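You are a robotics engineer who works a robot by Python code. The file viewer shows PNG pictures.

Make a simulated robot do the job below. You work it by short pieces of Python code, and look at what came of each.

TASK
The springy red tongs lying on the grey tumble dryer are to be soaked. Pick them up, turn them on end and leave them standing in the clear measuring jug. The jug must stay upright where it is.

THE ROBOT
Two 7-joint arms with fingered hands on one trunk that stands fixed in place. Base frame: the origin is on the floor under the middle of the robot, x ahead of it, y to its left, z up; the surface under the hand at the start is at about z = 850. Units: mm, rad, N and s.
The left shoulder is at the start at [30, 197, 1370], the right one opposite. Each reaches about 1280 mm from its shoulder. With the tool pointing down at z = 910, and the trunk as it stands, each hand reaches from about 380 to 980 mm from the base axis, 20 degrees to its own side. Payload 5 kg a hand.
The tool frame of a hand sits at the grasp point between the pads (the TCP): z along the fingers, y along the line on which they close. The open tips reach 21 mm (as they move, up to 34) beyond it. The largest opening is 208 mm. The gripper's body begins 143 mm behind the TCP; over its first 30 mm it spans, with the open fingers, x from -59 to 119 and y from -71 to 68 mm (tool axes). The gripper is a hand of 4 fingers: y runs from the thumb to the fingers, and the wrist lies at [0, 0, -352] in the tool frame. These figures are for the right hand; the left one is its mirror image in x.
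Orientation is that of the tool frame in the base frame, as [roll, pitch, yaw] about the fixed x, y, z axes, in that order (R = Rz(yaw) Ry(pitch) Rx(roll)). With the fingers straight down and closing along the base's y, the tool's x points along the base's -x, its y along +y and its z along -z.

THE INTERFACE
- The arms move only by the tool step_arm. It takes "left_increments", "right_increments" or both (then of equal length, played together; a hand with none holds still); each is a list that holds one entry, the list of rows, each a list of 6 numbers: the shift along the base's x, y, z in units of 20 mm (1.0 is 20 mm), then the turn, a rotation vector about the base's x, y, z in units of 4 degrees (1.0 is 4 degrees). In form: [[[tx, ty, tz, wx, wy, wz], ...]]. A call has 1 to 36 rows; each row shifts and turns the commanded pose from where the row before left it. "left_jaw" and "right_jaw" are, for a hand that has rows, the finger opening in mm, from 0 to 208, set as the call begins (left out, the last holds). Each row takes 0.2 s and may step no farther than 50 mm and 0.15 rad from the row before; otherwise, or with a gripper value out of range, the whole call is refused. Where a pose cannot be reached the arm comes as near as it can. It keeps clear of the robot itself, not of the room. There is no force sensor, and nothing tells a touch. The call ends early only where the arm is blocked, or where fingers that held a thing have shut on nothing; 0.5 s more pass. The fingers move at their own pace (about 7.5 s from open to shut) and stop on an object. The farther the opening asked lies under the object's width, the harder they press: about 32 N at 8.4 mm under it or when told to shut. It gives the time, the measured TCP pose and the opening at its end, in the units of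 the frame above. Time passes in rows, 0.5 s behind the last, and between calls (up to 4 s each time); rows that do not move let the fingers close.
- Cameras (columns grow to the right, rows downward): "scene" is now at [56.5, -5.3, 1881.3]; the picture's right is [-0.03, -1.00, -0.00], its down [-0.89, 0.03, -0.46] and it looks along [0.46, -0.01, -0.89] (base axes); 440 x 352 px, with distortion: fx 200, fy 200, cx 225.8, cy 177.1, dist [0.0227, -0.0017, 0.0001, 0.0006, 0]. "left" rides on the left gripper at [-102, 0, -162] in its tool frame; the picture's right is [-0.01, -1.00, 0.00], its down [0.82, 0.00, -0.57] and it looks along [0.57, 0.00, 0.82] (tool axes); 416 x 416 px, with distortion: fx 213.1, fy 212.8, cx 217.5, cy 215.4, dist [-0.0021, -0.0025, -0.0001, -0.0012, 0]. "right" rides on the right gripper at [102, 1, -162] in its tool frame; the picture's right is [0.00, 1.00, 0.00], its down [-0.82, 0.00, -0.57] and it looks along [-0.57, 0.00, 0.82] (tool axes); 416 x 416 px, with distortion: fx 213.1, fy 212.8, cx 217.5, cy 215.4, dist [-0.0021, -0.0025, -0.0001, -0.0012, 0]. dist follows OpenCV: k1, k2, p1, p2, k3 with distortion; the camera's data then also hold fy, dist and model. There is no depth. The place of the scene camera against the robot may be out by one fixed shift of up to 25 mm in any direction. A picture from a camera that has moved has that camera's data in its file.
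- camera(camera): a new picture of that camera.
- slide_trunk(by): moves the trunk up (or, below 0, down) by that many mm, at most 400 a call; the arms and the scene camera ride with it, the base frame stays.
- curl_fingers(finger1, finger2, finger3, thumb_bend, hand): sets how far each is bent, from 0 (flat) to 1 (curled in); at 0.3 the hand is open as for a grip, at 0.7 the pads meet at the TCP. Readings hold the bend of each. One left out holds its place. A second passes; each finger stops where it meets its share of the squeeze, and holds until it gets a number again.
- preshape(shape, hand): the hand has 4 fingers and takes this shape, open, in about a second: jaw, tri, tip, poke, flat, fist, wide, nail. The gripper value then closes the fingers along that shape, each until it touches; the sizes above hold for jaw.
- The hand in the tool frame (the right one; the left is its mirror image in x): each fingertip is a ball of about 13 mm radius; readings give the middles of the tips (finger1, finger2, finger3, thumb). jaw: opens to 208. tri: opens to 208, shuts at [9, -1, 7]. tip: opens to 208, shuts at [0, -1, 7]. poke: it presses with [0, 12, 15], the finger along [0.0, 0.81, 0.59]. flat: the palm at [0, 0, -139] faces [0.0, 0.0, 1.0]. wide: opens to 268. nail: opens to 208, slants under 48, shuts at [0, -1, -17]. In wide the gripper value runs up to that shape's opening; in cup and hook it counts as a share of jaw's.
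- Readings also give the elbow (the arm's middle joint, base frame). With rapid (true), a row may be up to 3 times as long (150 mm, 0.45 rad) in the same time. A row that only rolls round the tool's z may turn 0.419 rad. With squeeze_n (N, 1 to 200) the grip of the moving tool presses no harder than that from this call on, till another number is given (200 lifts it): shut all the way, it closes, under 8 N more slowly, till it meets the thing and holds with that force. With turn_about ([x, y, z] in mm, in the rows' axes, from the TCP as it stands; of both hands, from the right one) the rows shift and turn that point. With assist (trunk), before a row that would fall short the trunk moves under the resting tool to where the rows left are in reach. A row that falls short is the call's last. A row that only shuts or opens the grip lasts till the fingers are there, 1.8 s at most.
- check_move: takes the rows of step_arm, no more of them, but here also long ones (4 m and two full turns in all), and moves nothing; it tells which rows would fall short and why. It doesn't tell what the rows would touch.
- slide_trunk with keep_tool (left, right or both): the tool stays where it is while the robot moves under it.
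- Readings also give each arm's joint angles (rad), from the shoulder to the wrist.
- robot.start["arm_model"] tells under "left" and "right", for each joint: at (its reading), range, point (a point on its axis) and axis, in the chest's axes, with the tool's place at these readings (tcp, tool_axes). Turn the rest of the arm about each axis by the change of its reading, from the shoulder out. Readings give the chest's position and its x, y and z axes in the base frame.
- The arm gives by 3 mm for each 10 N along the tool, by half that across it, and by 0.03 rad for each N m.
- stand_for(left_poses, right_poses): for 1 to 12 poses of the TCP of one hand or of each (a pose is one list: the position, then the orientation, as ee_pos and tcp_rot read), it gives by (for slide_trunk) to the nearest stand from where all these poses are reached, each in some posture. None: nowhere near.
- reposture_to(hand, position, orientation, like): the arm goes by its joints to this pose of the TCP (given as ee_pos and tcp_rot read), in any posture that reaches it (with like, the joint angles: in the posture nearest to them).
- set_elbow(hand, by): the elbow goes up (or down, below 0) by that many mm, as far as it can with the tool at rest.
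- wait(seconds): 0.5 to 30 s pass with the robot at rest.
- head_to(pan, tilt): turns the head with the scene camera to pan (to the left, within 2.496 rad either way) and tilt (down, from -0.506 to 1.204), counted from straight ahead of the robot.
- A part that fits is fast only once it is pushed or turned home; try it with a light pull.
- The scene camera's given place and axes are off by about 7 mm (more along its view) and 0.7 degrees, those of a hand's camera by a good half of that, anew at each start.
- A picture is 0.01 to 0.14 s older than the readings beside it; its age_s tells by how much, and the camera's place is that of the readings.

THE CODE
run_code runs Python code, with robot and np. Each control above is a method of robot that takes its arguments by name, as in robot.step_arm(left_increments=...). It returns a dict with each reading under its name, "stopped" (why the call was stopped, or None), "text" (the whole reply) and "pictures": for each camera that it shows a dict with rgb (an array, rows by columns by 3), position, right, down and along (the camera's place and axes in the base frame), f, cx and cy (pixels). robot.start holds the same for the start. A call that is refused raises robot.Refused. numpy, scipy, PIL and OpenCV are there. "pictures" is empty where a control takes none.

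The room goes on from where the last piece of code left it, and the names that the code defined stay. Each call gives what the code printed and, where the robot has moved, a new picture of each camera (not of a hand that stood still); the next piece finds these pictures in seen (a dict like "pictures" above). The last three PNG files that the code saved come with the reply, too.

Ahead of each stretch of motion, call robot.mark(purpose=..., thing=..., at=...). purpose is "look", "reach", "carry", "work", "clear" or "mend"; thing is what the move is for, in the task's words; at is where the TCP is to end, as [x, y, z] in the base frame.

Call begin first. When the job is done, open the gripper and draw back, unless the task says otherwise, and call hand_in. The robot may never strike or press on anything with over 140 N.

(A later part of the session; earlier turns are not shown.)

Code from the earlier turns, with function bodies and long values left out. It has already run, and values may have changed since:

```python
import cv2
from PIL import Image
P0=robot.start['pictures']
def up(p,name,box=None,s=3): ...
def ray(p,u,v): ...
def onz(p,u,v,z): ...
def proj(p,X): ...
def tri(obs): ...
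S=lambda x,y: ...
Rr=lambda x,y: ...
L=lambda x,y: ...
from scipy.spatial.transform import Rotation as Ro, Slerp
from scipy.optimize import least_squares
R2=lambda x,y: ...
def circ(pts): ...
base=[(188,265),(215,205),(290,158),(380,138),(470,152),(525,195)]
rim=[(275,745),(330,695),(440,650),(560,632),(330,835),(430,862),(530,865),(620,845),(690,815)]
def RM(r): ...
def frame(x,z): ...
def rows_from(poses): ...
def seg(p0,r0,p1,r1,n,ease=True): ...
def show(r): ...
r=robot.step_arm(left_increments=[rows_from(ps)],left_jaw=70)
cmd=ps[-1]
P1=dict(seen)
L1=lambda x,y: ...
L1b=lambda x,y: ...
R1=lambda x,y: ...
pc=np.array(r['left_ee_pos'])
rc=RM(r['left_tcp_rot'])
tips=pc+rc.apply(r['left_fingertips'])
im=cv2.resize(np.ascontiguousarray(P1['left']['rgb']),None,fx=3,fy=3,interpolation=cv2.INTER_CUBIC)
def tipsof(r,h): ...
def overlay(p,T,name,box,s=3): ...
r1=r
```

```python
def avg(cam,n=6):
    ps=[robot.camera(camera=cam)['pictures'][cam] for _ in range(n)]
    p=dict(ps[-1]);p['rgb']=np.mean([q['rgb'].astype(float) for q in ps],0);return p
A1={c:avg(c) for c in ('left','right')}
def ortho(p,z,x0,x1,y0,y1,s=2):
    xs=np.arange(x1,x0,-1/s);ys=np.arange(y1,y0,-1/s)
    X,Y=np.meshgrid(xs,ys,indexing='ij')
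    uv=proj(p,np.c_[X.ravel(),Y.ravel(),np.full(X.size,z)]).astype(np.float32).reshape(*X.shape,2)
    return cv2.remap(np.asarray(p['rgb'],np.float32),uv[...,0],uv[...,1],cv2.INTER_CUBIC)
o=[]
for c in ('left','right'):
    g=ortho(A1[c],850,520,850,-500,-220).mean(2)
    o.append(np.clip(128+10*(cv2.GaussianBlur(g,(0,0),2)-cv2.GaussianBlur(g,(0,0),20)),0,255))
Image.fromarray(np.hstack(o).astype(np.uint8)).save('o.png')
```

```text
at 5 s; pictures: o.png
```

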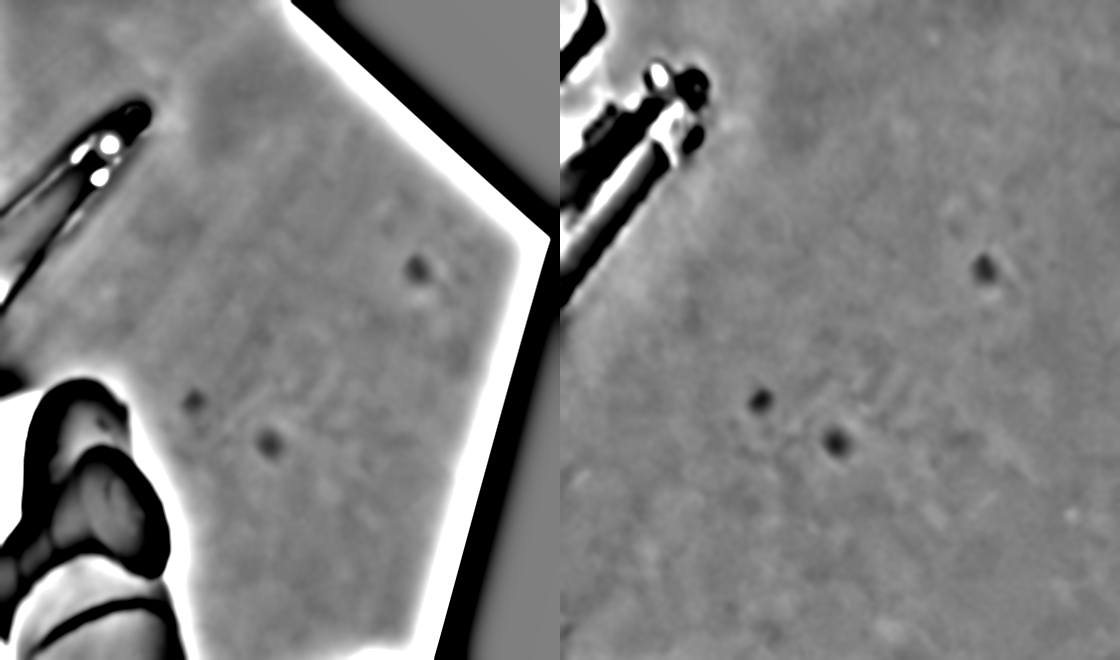

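```python
def op(p,x,y): 
    u=proj(p,[850-y/2,-220-x/2,850])[0];return (p,u[0],u[1])
for c in P0: P0[c]['name']=c
for c in P1: P1[c]['name']=c
feats={
 'rivet':[L1(307,266),R1(367,512)],'ring':[L1(308,150),R1(305,502),S(487,607)],
 'tipA':[L1(175,1308),L(424,830),S(294,758)],'tipB':[L1(438,1308),L(538,955),S(348,800)],
 'padA':[L1(188,1153),L(578,732)],'padB':[L1(424,1155),L(672,852)],
 'slA':[L1(200,1020),L(722,634)],'slB':[L1(415,1020),L(797,746)],
 's1':[op(P1['left'],417,270),op(P1['right'],985-560,269)],
 's2':[op(P1['left'],194,402),op(P1['right'],761-560,401)],
 's3':[op(P1['left'],270,444),op(P1['right'],836-560,443)],
 'sc':[S(146,667),L(0,408)]}
known=[]
for t,(x,y) in zip(tipsof(robot.start,'left'),[(196,158),(254,307),(300,428),(1252,312)]): known.append((t,P0['left'],30+x/4-.5,130+y/4-.5,3))
for t,(x,y) in zip(tipsof(r1,'left'),[(178,258),(196,369),(212,457),(507,368)]): known.append((t,P1['left'],(300+x)/3-.5,(250+y)/3-.5,4))
for t,(x,y) in zip(tipsof(r1,'right'),[(1277,160),(1219,318),(1170,440),(188,325)]): known.append((t,P1['right'],40+x/4-.5,120+y/4-.5,3))
for t,(x,y) in zip(list(tipsof(robot.start,'right')[:3])+[tipsof(robot.start,'left')[2]],[(827,391),(815,343),(803,297),(100,288)]): known.append((t,P0['scene'],180+x/7-.5,120+y/7-.5,1))
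names=['left','right','scene']
def corr(p,q):
    i=names.index(p['name']);d=q[6*i:6*i+6]
    M=np.c_[p['right'],p['down'],p['along']];M2=M@Ro.from_rotvec(d[3:]).as_matrix()
    o=dict(p);o['position']=p['position']+M@d[:3];o['right'],o['down'],o['along']=M2.T;return o
def BA():
    keys=list(feats)
    x0=np.r_[np.zeros(18),850,np.concatenate([tri(feats[k])[0] for k in keys])]
    sig=np.array([2.5,2.5,4,.005,.005,.005]*2+[15,15,15,.009,.009,.009])
    def res(x):
        e=list(x[:18]/sig)
        for i,k in enumerate(keys):
            X=x[19+3*i:22+3*i]
            for p,u,v in feats[k]: e+=list((proj(corr(p,x),X)[0]-[u,v])/.6)
            if k in('s1','s2','s3','sc'): e.append((X[2]-x[18])/.5)
        for t,p,u,v,s in known: e+=list((proj(corr(p,x),t)[0]-[u,v])/s)
        return np.array(e)
    s=least_squares(res,x0,x_scale='jac');C=np.linalg.inv(s.jac.T@s.jac)
    print(s.x[:18].reshape(3,6).round(4),'z',s.x[18],np.sqrt(C[18,18]),s.cost)
    F={k:s.x[19+3*i:22+3*i] for i,k in enumerate(keys)}
    for k in F: print(k,F[k].round(1))
    return s.x[:18],F
np.set_printoptions(suppress=True)
Q,F=BA()
T=(F['tipA']+F['tipB'])/2;d=F['rivet']-T;d[2]=0;print(T,np.linalg.norm(d),d/np.linalg.norm(d))
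```

```text
[[  1.5515  -3.0045  -3.4035   0.0024  -0.0009   0.0025]
 [ -0.089    1.4066   2.4611  -0.0017   0.0001  -0.0013]
 [ -8.8382 -15.282   -0.8325   0.0093  -0.0028  -0.0009]] z 851.2151992909365 2.343341275043995 12.540811191955992
rivet [ 785.  -283.9  879.2]
ring [ 795.6 -294.   864. ]
tipA [622.7 -79.4 871.2]
tipB [ 575.5 -129.2  871.3]
padA [ 657.1 -121.9  870.9]
padB [ 617.9 -163.4  872.3]
slA [ 686.7 -156.2  874.4]
slB [ 653.8 -191.1  874.9]
s1 [ 717.3 -432.9  851.2]
s2 [ 651.6 -321.3  851.2]
s3 [ 630.6 -359.1  851.2]
sc [742.2  59.2 851.2]
[ 599.11251819 -104.2540196   871.24939478] 258.5365827258013 [ 0.71917659 -0.69482734  0.        ]
at 5 s; pictures: none, as the robot has not moved
```

```python
a=d/np.linalg.norm(d)
G=np.array([T[0],T[1],0])+a*212
Rg=frame(-a,[0,0,-1])
g=G+[0,0,875]
robot.mark(purpose='reach',thing='red tongs',at=[float(x) for x in g])
ps=seg(cmd[0],cmd[1],g+[1,1.5,0],Rg,8)
r=robot.step_arm(left_increments=[rows_from(ps)],left_jaw=60)
cmd=ps[-1];print(g);show(r)
up(r['pictures']['left'],'l.png',(100,100,340,350),4)
up(robot.camera(camera='right')['pictures']['right'],'r.png',(250,180,370,290),8)
```

```text
[ 751.57795432 -251.55741666  875.        ]
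stopped None
time 7.3
left_ee_pos [749.8, -249.9, 890.5]
left_tcp_rot [-3.101, 0.005, 2.363]
left_gripper_width 61.6
left_bend [0.58, 0.58, 0.58, 0.58]
left_fingertips [[-37.4, 43.0, 8.1], [0.3, 43.0, 7.8], [36.7, 42.9, 8.6], [0.1, -43.3, 4.3]]
left_joint angles [-0.581, 1.442, -0.25, 0.962, -0.017, 0.925, 1.333]
left_elbow [435.9, -33.8, 1480.0]
chest position [3.8, -2.6, 1368.6]
Traceback (most recent call last):
  File "code10", line 10, in <module>
    up(r['pictures']['left'],'l.png',(100,100,340,350),4)
       ~~~~~~~~~~~~~^^^^^^^^
KeyError: 'left'
at 7 s; pictures: scene, left
```

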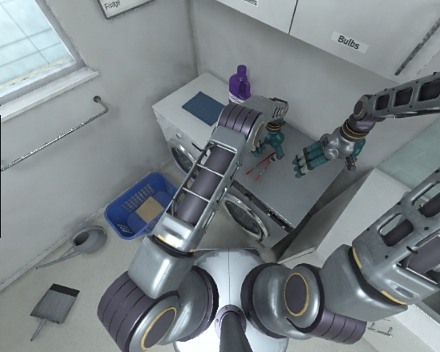

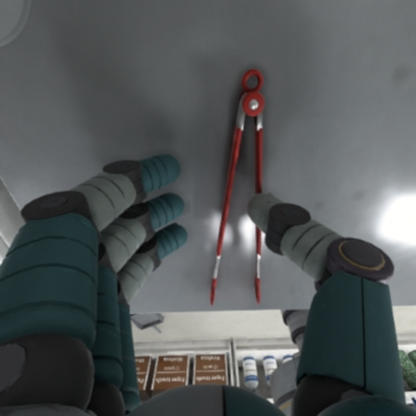

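```python
print(r['text'])
def cam(c):
    rr=robot.camera(camera=c);p=rr['pictures'][c];p['name']=c;return p
P2={c:cam(c) for c in names}
r2=r
up(P2['left'],'l.png',(100,50,340,330),4)
up(P2['right'],'r.png',(250,190,370,290),9)
up(P2['scene'],'s.png',(225,110,315,200),10)
for c in names: print(c,{k:v for k,v in P2[c].items() if k in('position','right','down','along')})
print(proj(corr(P2['left'],Q),[F[k] for k in ('rivet','tipA','tipB','s1','s2','s3')]))
```

```text
time: 7.3
left_ee_pos: [749.8, -249.9, 890.5]
left_tcp_rot: [-3.101, 0.005, 2.363]
left_gripper_width: 61.6
left_shape: jaw
left_bend: [0.58, 0.58, 0.58, 0.58]
left_fingertips: [[-37.4, 43.0, 8.1], [0.3, 43.0, 7.8], [36.7, 42.9, 8.6], [0.1, -43.3, 4.3]]
left_joint angles: [-0.581, 1.442, -0.25, 0.962, -0.017, 0.925, 1.333]
left_elbow: [435.9, -33.8, 1480.0]
right_ee_pos: [539.9, -454.0, 1084.4]
right_tcp_rot: [3.141, -0.002, -3.141]
right_gripper_width: 208.0
right_shape: jaw
right_bend: [0.3, 0.3, 0.3, 0.3]
right_fingertips: [[36.8, 116.0, 8.7], [-0.2, 116.3, 8.8], [-36.5, 116.0, 9.7], [-0.5, -118.7, 5.1]]
right_joint angles: [0.244, 0.361, -0.187, 1.995, -0.405, 0.686, -1.686]
right_elbow: [230.7, -399.6, 1758.7]
left joints allow a turn about the tool's z of: [4.712, -1.92]
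trunk travel left (down, up): [-223.0, 267.0]
chest position: [3.8, -2.6, 1368.6]
chest axes: [[1.0, 0.0, -0.0022], [0.0, 1.0, 0.0016], [0.0022, -0.0016, 1.0]]
head pan, tilt: [-0.03, 1.086]
left {'position': array([ 826.3, -317.2, 1051.8]), 'right': array([-0.6976, -0.7153,  0.041 ]), 'down': array([-0.5741,  0.5923,  0.5652]), 'along': array([-0.4287,  0.3707, -0.8239])}
right {'position': array([ 438. , -454.3, 1248.6]), 'right': array([0.0037, 1.    , 0.0019]), 'down': array([ 0.8219, -0.0041,  0.5695]), 'along': array([ 0.5695, -0.0005, -0.8219])}
scene {'position': array([  53.7,   -5.4, 1881.7]), 'right': array([-0.0297, -0.9996, -0.0015]), 'down': array([-0.885 ,  0.027 , -0.4649]), 'along': array([ 0.4647, -0.0124, -0.8854])}
[[213.06526035 154.02030985]
 [193.7467156  319.07169938]
 [238.2792065  316.92687347]
 [399.53520304  73.21745209]
 [318.70999613 204.65208897]
 [358.02347648 195.13458166]]
at 7 s; pictures: l.png, r.png, s.png
```

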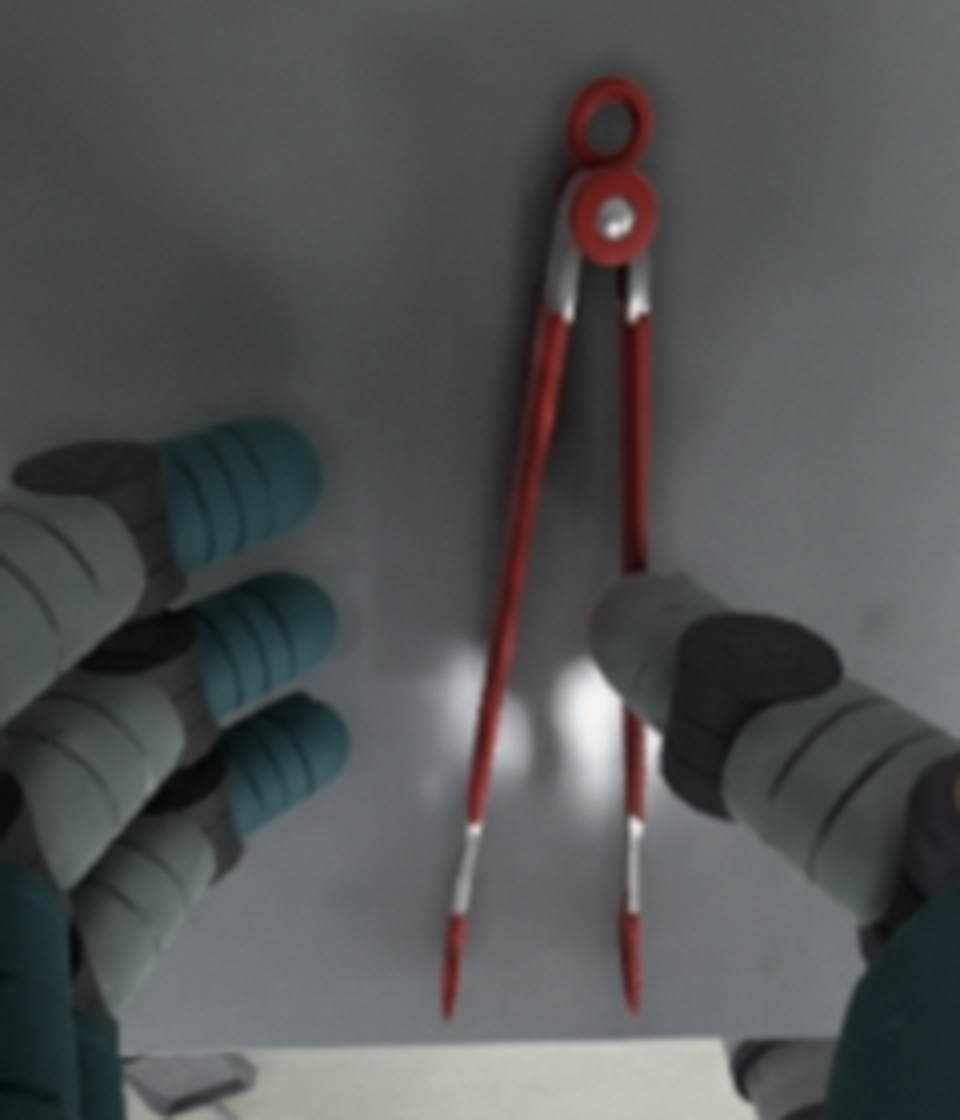

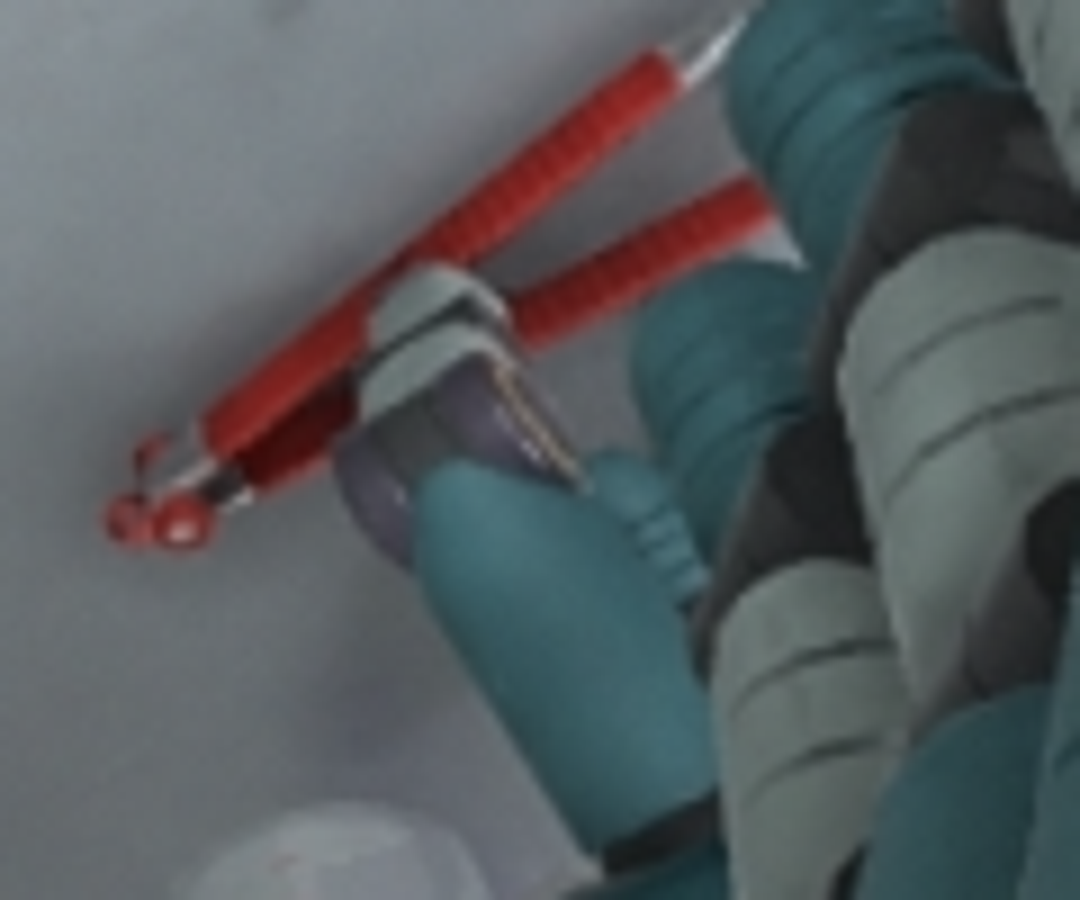

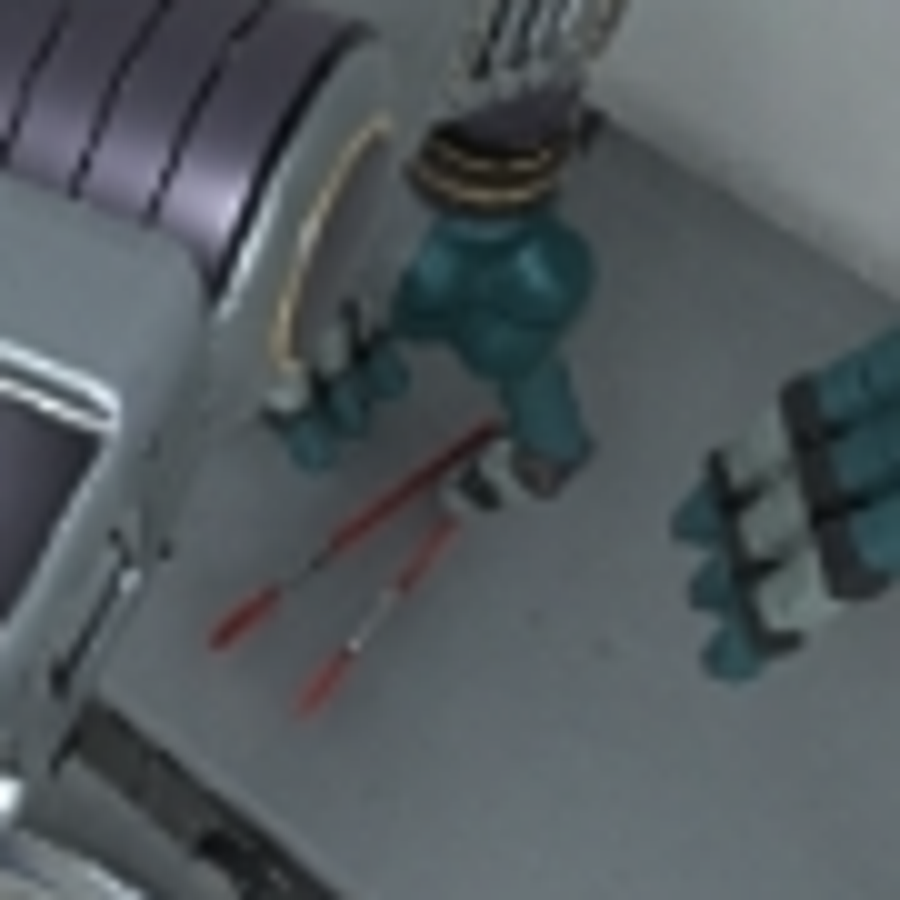

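```python
L2=lambda x,y:(corr(P2['left'],Q),100+(x+.5)/4-.5,50+(y+.5)/4-.5)
R2b=lambda x,y:(corr(P2['right'],Q),250+(x+.5)/9-.5,190+(y+.5)/9-.5)
H,e=tri([L2(615,217),R2b(182,525)]);print(H,e)
tA=onz(*L2(448,1020),871);tB=onz(*L2(635,1013),871);T=(tA+tB)/2
d=H-T;d[2]=0;a=d/np.linalg.norm(d);print(tA,tB,np.linalg.norm(d),a)
G=np.array([H[0],H[1],0])-a*46.5;Rg=frame(-a,[0,0,-1]);print(G)
assert abs(np.linalg.norm(d)-258)<12
robot.mark(purpose='mend',thing='red tongs',at=[float(G[0]),float(G[1]),915.0])
ps=seg(cmd[0],cmd[1],cmd[0]+[0,0,38],cmd[1],4)
ps+=seg(*ps[-1],G+[0,0,915],Rg,5)[1:]
r=robot.step_arm(left_increments=[rows_from(ps)],left_jaw=70)
cmd=ps[-1];print(cmd[0],cmd[1].as_euler('xyz'));show(r)
```

```text
[ 790.4 -331.3  879.2] [np.float64(0.2), np.float64(0.2)]
[ 628.594697   -124.33805948  871.        ] [ 580.68871993 -172.94371839  871.        ] 260.5196609260411 [ 0.71302984 -0.70113369  0.        ]
[ 757.24411255 -298.69728344    0.        ]
[ 757.24411255 -298.69728344  915.        ] [-3.14159265  0.          2.36460644]
stopped None
time 9.6
left_ee_pos [757.1, -297.7, 915.4]
left_tcp_rot [-3.142, -0.004, 2.363]
left_gripper_width 69.5
left_bend [0.57, 0.57, 0.57, 0.57]
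left_fingertips [[-36.8, 48.2, 7.9], [0.3, 48.3, 7.8], [36.5, 47.9, 8.1], [0.3, -50.9, 5.3]]
left_joint angles [-0.642, 1.494, -0.271, 0.813, -0.023, 1.037, 1.4]
left_elbow [420.6, -65.8, 1459.5]
chest position [6.7, -4.5, 1368.4]
at 10 s; pictures: scene, left
```

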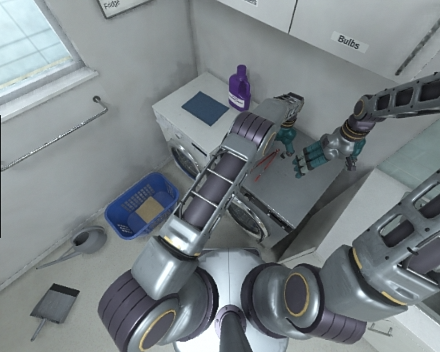

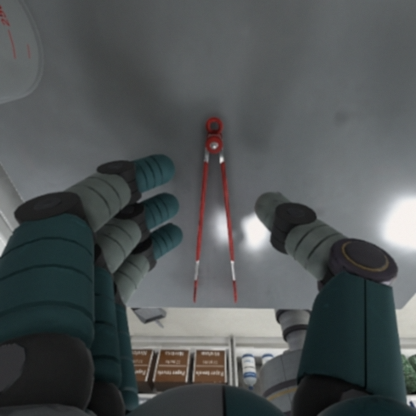

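```python
P3={c:cam(c) for c in names}
g=G+[0,0,875]
robot.mark(purpose='reach',thing='red tongs',at=[float(x) for x in g])
ps=seg(cmd[0],cmd[1],g,Rg,5)
r=robot.step_arm(left_increments=[rows_from(ps)],left_jaw=58)
cmd=ps[-1];show(r)
up(cam('right'),'r.png',(240,180,360,290),8)
```

```text
stopped None
time 11.1
left_ee_pos [756.5, -298.4, 876.8]
left_tcp_rot [-3.14, -0.001, 2.365]
left_gripper_width 58.6
left_bend [0.59, 0.59, 0.59, 0.59]
left_fingertips [[-36.1, 42.6, 8.4], [-0.8, 41.7, 7.6], [37.4, 42.5, 8.2], [0.3, -45.4, 5.8]]
left_joint angles [-0.625, 1.552, -0.269, 0.78, -0.021, 1.007, 1.398]
left_elbow [425.8, -67.5, 1435.8]
chest position [6.7, -4.4, 1368.4]
at 11 s; pictures: scene, left, r.png
```

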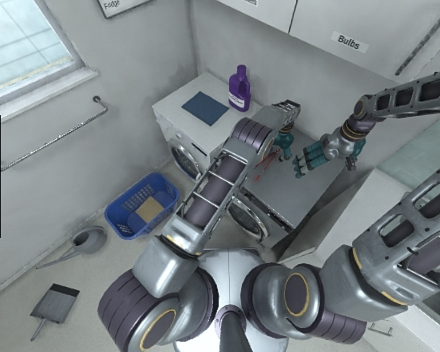

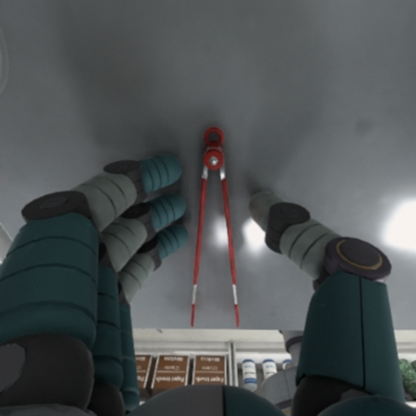

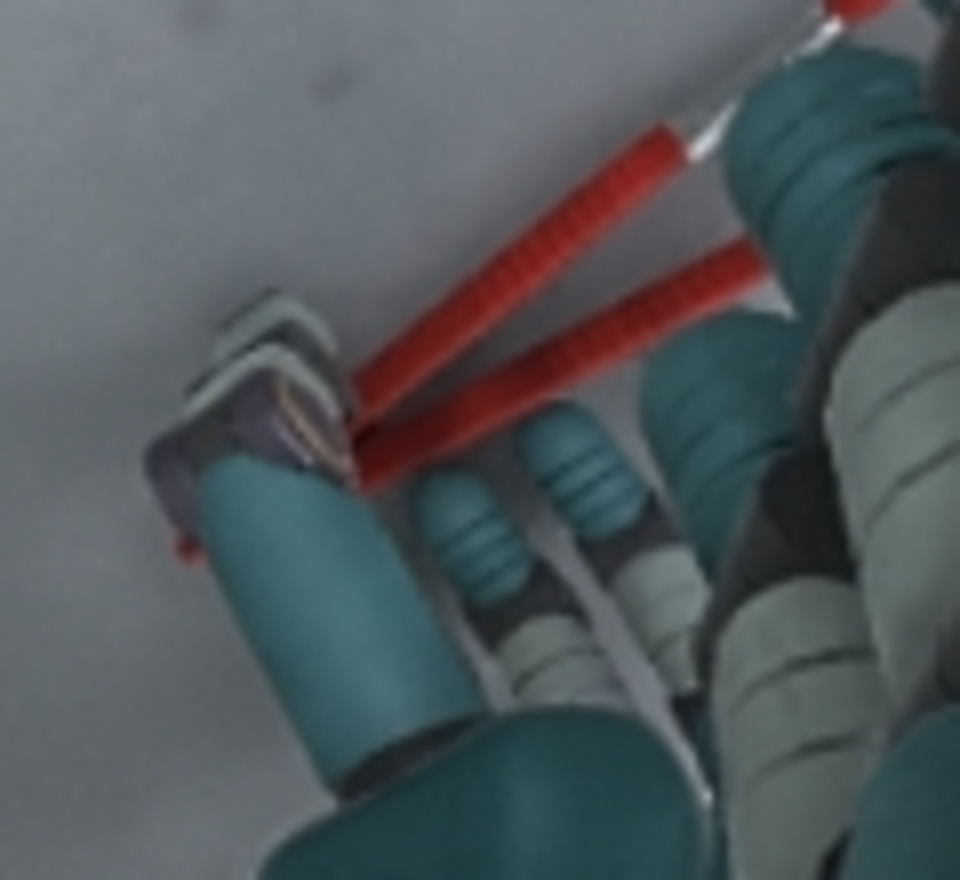

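```python
ps=seg(cmd[0],cmd[1],cmd[0]+[0,0,-1.5],Rg,9)
r=robot.step_arm(left_increments=[rows_from(ps)],left_jaw=0,squeeze_n=20)
cmd=ps[-1];show(r)
up(cam('right'),'r.png',(240,180,360,290),8)
up(cam('left'),'l.png',(120,100,320,340),4)
```

```text
stopped None
time 15.5
left_ee_pos [755.5, -299.2, 874.9]
left_tcp_rot [-3.14, 0.001, 2.365]
left_gripper_width 16.4
left_bend [0.68, 0.67, 0.66, 0.68]
left_fingertips [[-36.7, 17.2, 7.9], [0.8, 21.2, 8.2], [37.0, 24.7, 6.8], [0.3, -19.5, 5.0]]
left_joint angles [-0.625, 1.553, -0.269, 0.784, -0.021, 1.0, 1.398]
left_elbow [422.6, -69.6, 1432.2]
chest position [6.6, -4.5, 1368.4]
at 16 s; pictures: scene, left, r.png, l.png
```

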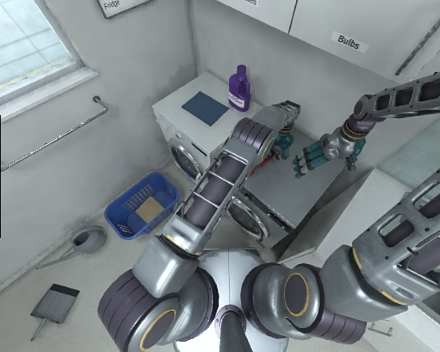

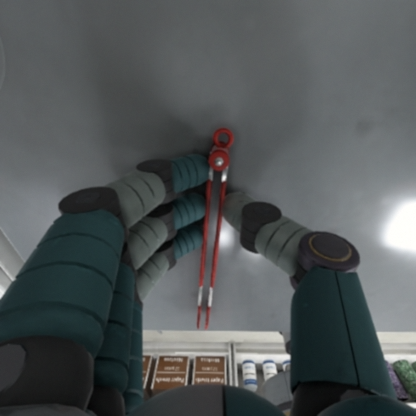

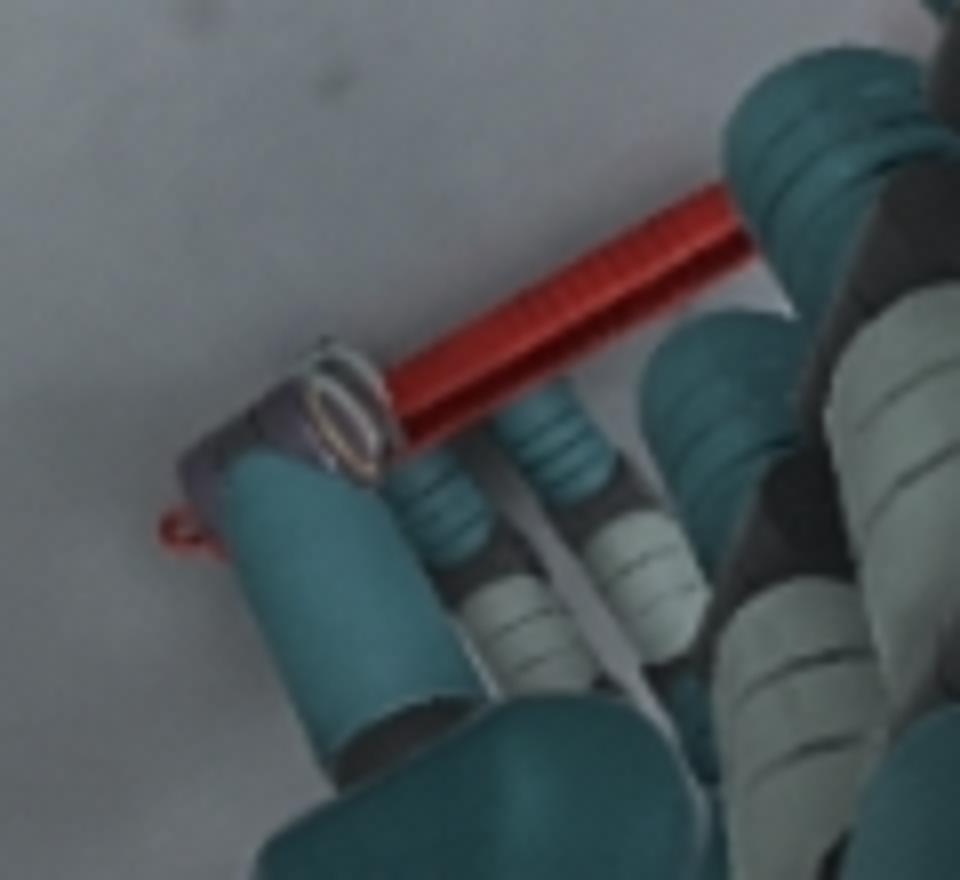

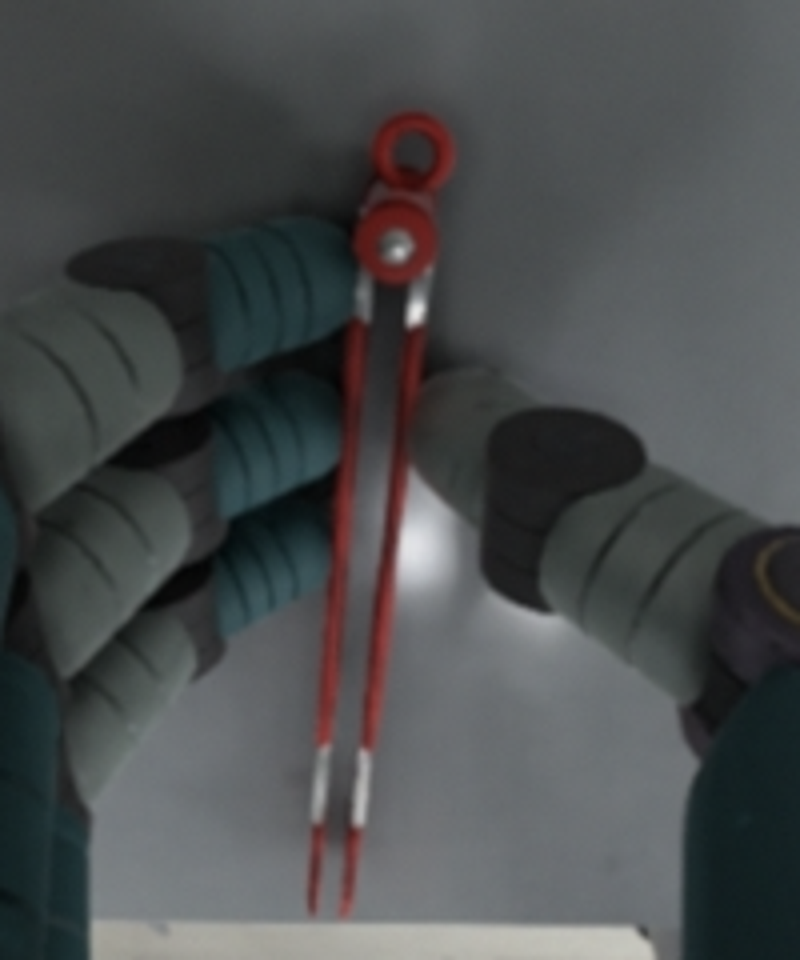

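```python
P4={c:cam(c) for c in names};r4=r
def totool(r,X): return RM(r['left_tcp_rot']).inv().apply(np.array(X)-r['left_ee_pos'])
L4=lambda x,y:(corr(P4['left'],Q),120+(x+.5)/4-.5,100+(y+.5)/4-.5)
for z in (866,871): print('tip',totool(r,onz(*L4(330,917),z)))
print('rivet',totool(r,onz(*L4(396,245),879)))
robot.mark(purpose='carry',thing='red tongs',at=[985.0,-250.0,1070.0])
ps=seg(cmd[0],cmd[1],cmd[0]+[8,15,85],Rg,8)
r=robot.step_arm(left_increments=[rows_from(ps)])
cmd=ps[-1];show(r)
P5={c:cam(c) for c in names};r5=r
up(P5['right'],'r.png',(240,130,416,330),5)
up(P5['left'],'l.png',(120,100,320,340),4)
up(P5['left'],'l2.png',(0,0,120,150),6)
```

```text
tip [227.66238861  21.44289737   8.63820185]
tip [217.93874594  20.76100346   3.64900269]
rivet [-47.44130868  -3.05882626  -4.04769421]
stopped None
time 17.6
left_ee_pos [764.4, -282.4, 959.6]
left_tcp_rot [3.142, 0.003, 2.363]
left_gripper_width 14.2
left_bend [0.69, 0.68, 0.66, 0.68]
left_fingertips [[-36.8, 16.6, 7.6], [-0.1, 19.0, 7.9], [36.9, 23.9, 7.5], [-0.4, -18.6, 5.5]]
left_joint angles [-0.644, 1.414, -0.272, 0.874, -0.023, 1.047, 1.379]
left_elbow [419.3, -51.1, 1498.6]
chest position [6.7, -4.3, 1368.4]
at 18 s; pictures: scene, left, r.png, l.png, l2.png
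```

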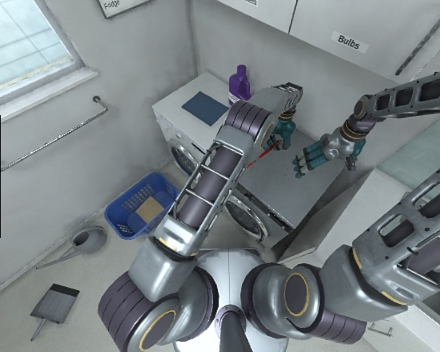

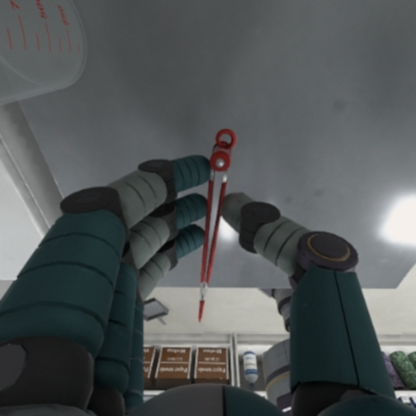

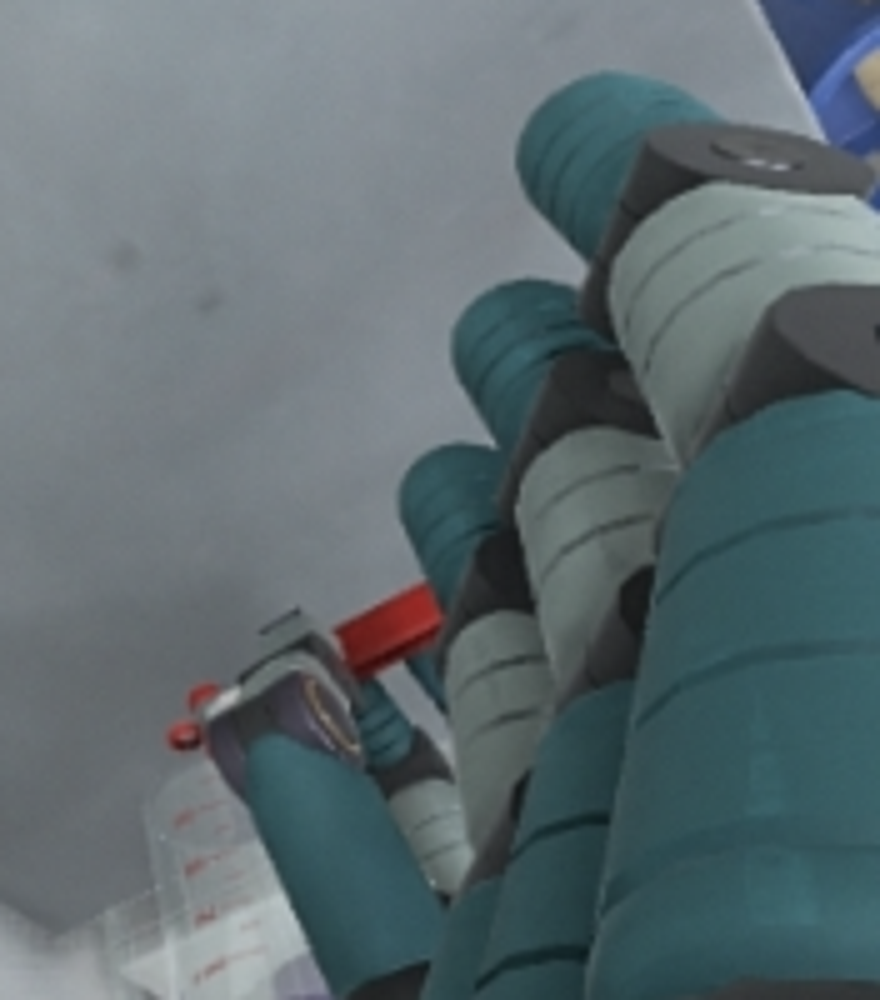

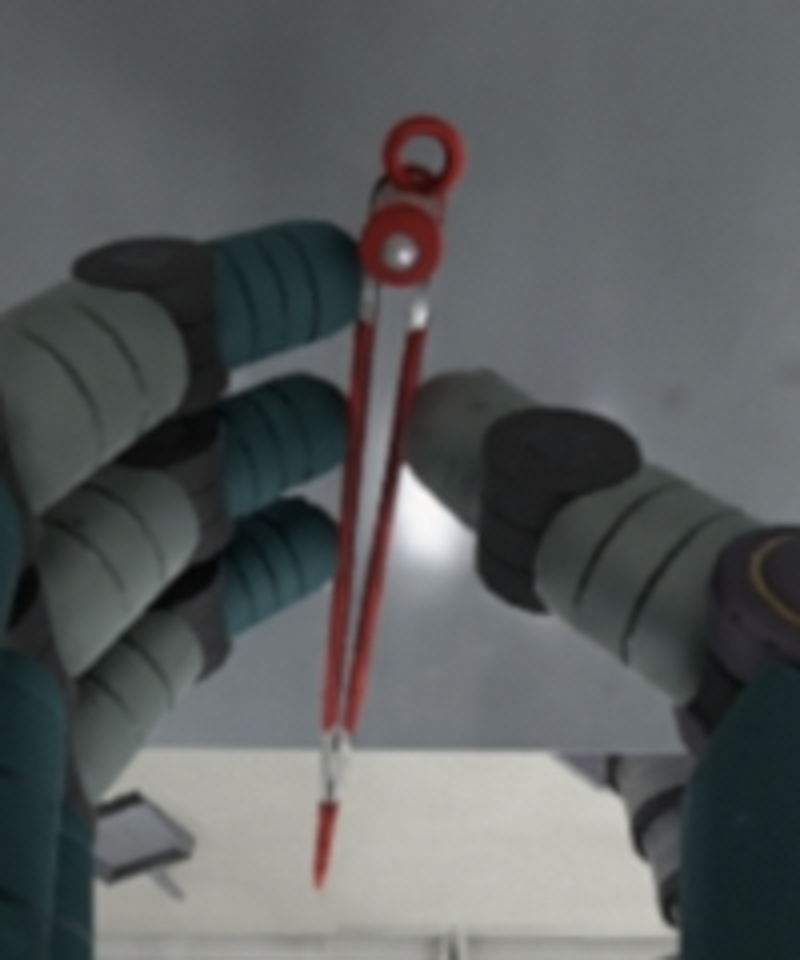

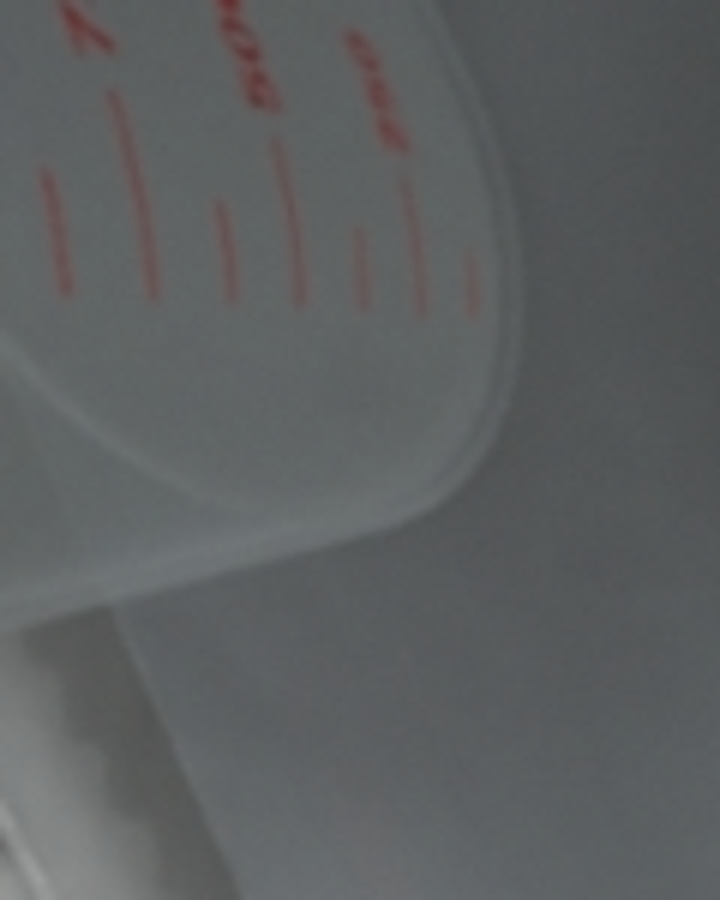

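```python
def tongs_in_tool(p,r,tip_uv,riv_uv,Lt=262):
    pc=corr(p,Q);Rm=RM(r['left_tcp_rot']).inv()
    o,d=ray(pc,*riv_uv);o=totool(r,o);d=Rm.apply(d);riv=o+d*(-7-o[2])/d[2]
    h=riv+[-1,0,14]
    o,d=ray(pc,*tip_uv);o=totool(r,o);d=Rm.apply(d)
    b=d@(o-h);t=-b+np.sqrt(b*b-((o-h)@(o-h)-Lt**2))
    return o+d*t,h
tipT,hinT=tongs_in_tool(P5['left'],r5,(120+318/4-.4,100+888/4-.4),(120+399/4-.4,100+252/4-.4))
print(tipT,hinT)
L5=lambda x,y:(corr(P5['left'],Q),(x+.5)/6-.5,(y+.5)/6-.5)
print('jug',circ([onz(*L5(*p),851) for p in [(437,0),(485,100),(515,200),(526,300),(517,390),(485,465),(440,508)]]))
cr=corr(P0['right'],Q);cs=corr(P0['scene'],Q)
print(circ([onz(cr,*R2(*p)[1:],851) for p in base]))
for z in (990,995,1000): print(z,circ([onz(cr,*R2(*p)[1:],z) for p in rim])[0])
print('bottle base',[onz(cs,*S(*p)[1:],851).round() for p in [(238,322),(310,370),(350,358)]],'top',[onz(cs,*S(312,100)[1:],z).round() for z in (1080,1120,1160)])
J=np.array([985,-250,0.])
def upright(yaw,lean):
    h=np.array([np.cos(yaw),np.sin(yaw),0]);u=np.array([0,0,np.cos(lean)])+h*np.sin(lean);lft=np.cross([0,0,1],h)
    ut=(hinT-tipT)/np.linalg.norm(hinT-tipT);yt=np.array([0,1,0.]);yt=yt-ut*(yt@ut);yt/=np.linalg.norm(yt)
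    return Ro.from_matrix(np.c_[u,lft,np.cross(u,lft)]@np.c_[ut,yt,np.cross(ut,yt)].T),h
Rf,h=upright(np.radians(-42),np.radians(13))
over=J+[0,0,1035]-Rf.apply(tipT);fin=J+[0,0,858]-Rf.apply(tipT)
print(Rf.as_matrix().round(3),over,fin,fin+Rf.apply(r5['left_fingertips']))
n=26;t=np.linspace(0,1,n+1);s=0.4*t+0.6*(3*t**2-2*t**3)
sl=Slerp([0,1],Ro.concatenate([cmd[1],Rf]))
c1=cmd[0]+[10,5,170];c2=over+[-170,5,0]
ps=[((1-u)**3*cmd[0]+3*(1-u)**2*u*c1+3*(1-u)*u*u*c2+u**3*over,sl(min(1,u))) for u in s]
for p,q in ps[::2]: print(p.round(),'tip',(p+q.apply(tipT)).round(),'wrist',(p+q.apply([0,0,-352])).round(),'cam',(p+q.apply([-102,0,-162])).round())
print(robot.check_move(left_increments=[rows_from(ps+[(fin,Rf)])])['text'])
for dd in (700,760,820): 
    o,d=ray(cs,289,33);nn=np.array([.715,-.699,0]);print(dd,(o+d*(dd-o@nn)/(d@nn)).round())
```

```text
[212.84194515  24.76081318  11.55627047] [-47.54968029  -3.86508077   7.        ]
jug (array([ 988. , -252.1,   52.3]), array([ 0.1,  0. , -0.1, -0.1,  0.1,  0.2, -0.2]))
(array([ 987.1, -251.6,   50.7]), array([ 0.1, -0. , -0.3,  0.4, -0.1, -0. ]))
990 [ 998.9 -245.1   60.6]
995 [ 988.1 -249.2   59.5]
1000 [ 977.2 -253.3   58.3]
bottle base [array([1237.,  -50.,  851.]), array([1154., -133.,  851.]), array([1172., -182.,  851.])] top [array([1312., -130., 1080.]), array([1250., -123., 1120.]), array([1189., -116., 1160.])]
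[[-0.252  0.647  0.72 ]
 [ 0.08   0.755 -0.651]
 [-0.964 -0.106 -0.242]] [1014.2821481  -278.16772792 1245.70708051] [1014.2821481  -278.16772792 1068.70708051] [[1039.76081685 -273.51499122 1100.59358988]
 [1032.28410244 -268.96842079 1064.87010406]
 [1025.84510347 -262.054571   1028.76043813]
 [1006.31022689 -295.82405376 1069.74275909]]
[ 765. -284.  958.] tip [ 631. -117.  947.] wrist [ 765. -284. 1310.] cam [ 838. -355. 1120.]
[ 767. -283.  979.] tip [ 632. -118.  956.] wrist [ 754. -269. 1331.] cam [ 834. -348. 1146.]
[ 770. -282. 1008.] tip [ 636. -120.  968.] wrist [ 738. -249. 1357.] cam [ 828. -337. 1182.]
[ 776. -281. 1042.] tip [ 644. -123.  982.] wrist [ 720. -223. 1385.] cam [ 823. -323. 1223.]
[ 786. -280. 1079.] tip [ 657. -129.  996.] wrist [ 703. -195. 1410.] cam [ 818. -306. 1265.]
[ 800. -279. 1116.] tip [ 677. -138. 1009.] wrist [ 688. -166. 1430.] cam [ 816. -287. 1306.]
[ 818. -278. 1150.] tip [ 705. -150. 1020.] wrist [ 678. -138. 1441.] cam [ 818. -268. 1341.]
[ 842. -277. 1180.] tip [ 740. -164. 1029.] wrist [ 674. -113. 1443.] cam [ 824. -249. 1369.]
[ 871. -276. 1205.] tip [ 782. -180. 1035.] wrist [ 678.  -91. 1435.] cam [ 835. -231. 1388.]
[ 902. -276. 1223.] tip [ 827. -197. 1039.] wrist [ 689.  -75. 1418.] cam [ 851. -216. 1398.]
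[ 935. -276. 1235.] tip [ 874. -213. 1040.] wrist [ 706.  -63. 1396.] cam [ 870. -203. 1400.]
[ 966. -277. 1242.] tip [ 919. -228. 1039.] wrist [ 726.  -55. 1372.] cam [ 890. -193. 1396.]
[ 994. -278. 1245.] tip [ 957. -241. 1037.] wrist [ 745.  -51. 1349.] cam [ 909. -185. 1390.]
[1014. -278. 1246.] tip [ 985. -250. 1035.] wrist [ 761.  -49. 1331.] cam [ 923. -181. 1383.]
every row is in reach
left fingertips at the last pose, as now bent (base frame): [[1038.0, -272.0, 1102.0], [1032.0, -267.0, 1066.0], [1025.0, -260.0, 1030.0], [1005.0, -294.0, 1070.0]]
700 [ 769. -215. 1538.]
760 [ 834. -235. 1506.]
820 [ 898. -255. 1473.]
at 18 s; pictures: scene
```

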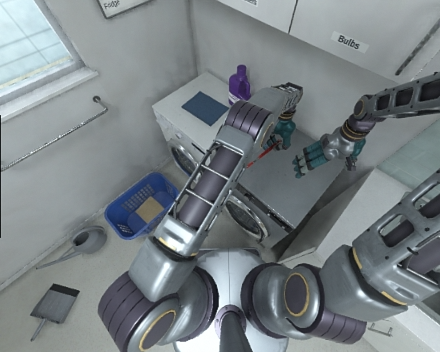

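```python
robot.mark(purpose='carry',thing='red tongs',at=[float(x) for x in fin])
r=robot.step_arm(left_increments=[rows_from(ps)])
cmd=ps[-1];show(r)
P6={c:cam(c) for c in names};r6=r
up(P6['right'],'r.png',(240,260,360,416),6)
up(P6['left'],'l.png',(120,100,320,380),4)
up(P6['scene'],'s.png',(220,50,310,150),9)
```

```text
stopped None
time 23.7
left_ee_pos [1013.0, -277.5, 1246.1]
left_tcp_rot [-2.716, 1.306, 2.846]
left_gripper_width 14.2
left_bend [0.69, 0.68, 0.66, 0.68]
left_fingertips [[-36.8, 16.6, 7.6], [-0.2, 19.3, 8.8], [36.8, 22.7, 6.6], [-0.4, -18.6, 5.5]]
left_joint angles [0.054, 1.15, 0.574, 1.386, -0.365, -0.302, 1.089]
left_elbow [480.4, 252.6, 1519.4]
chest position [5.9, -2.6, 1368.0]
at 24 s; pictures: scene, left, r.png, l.png, s.png
```

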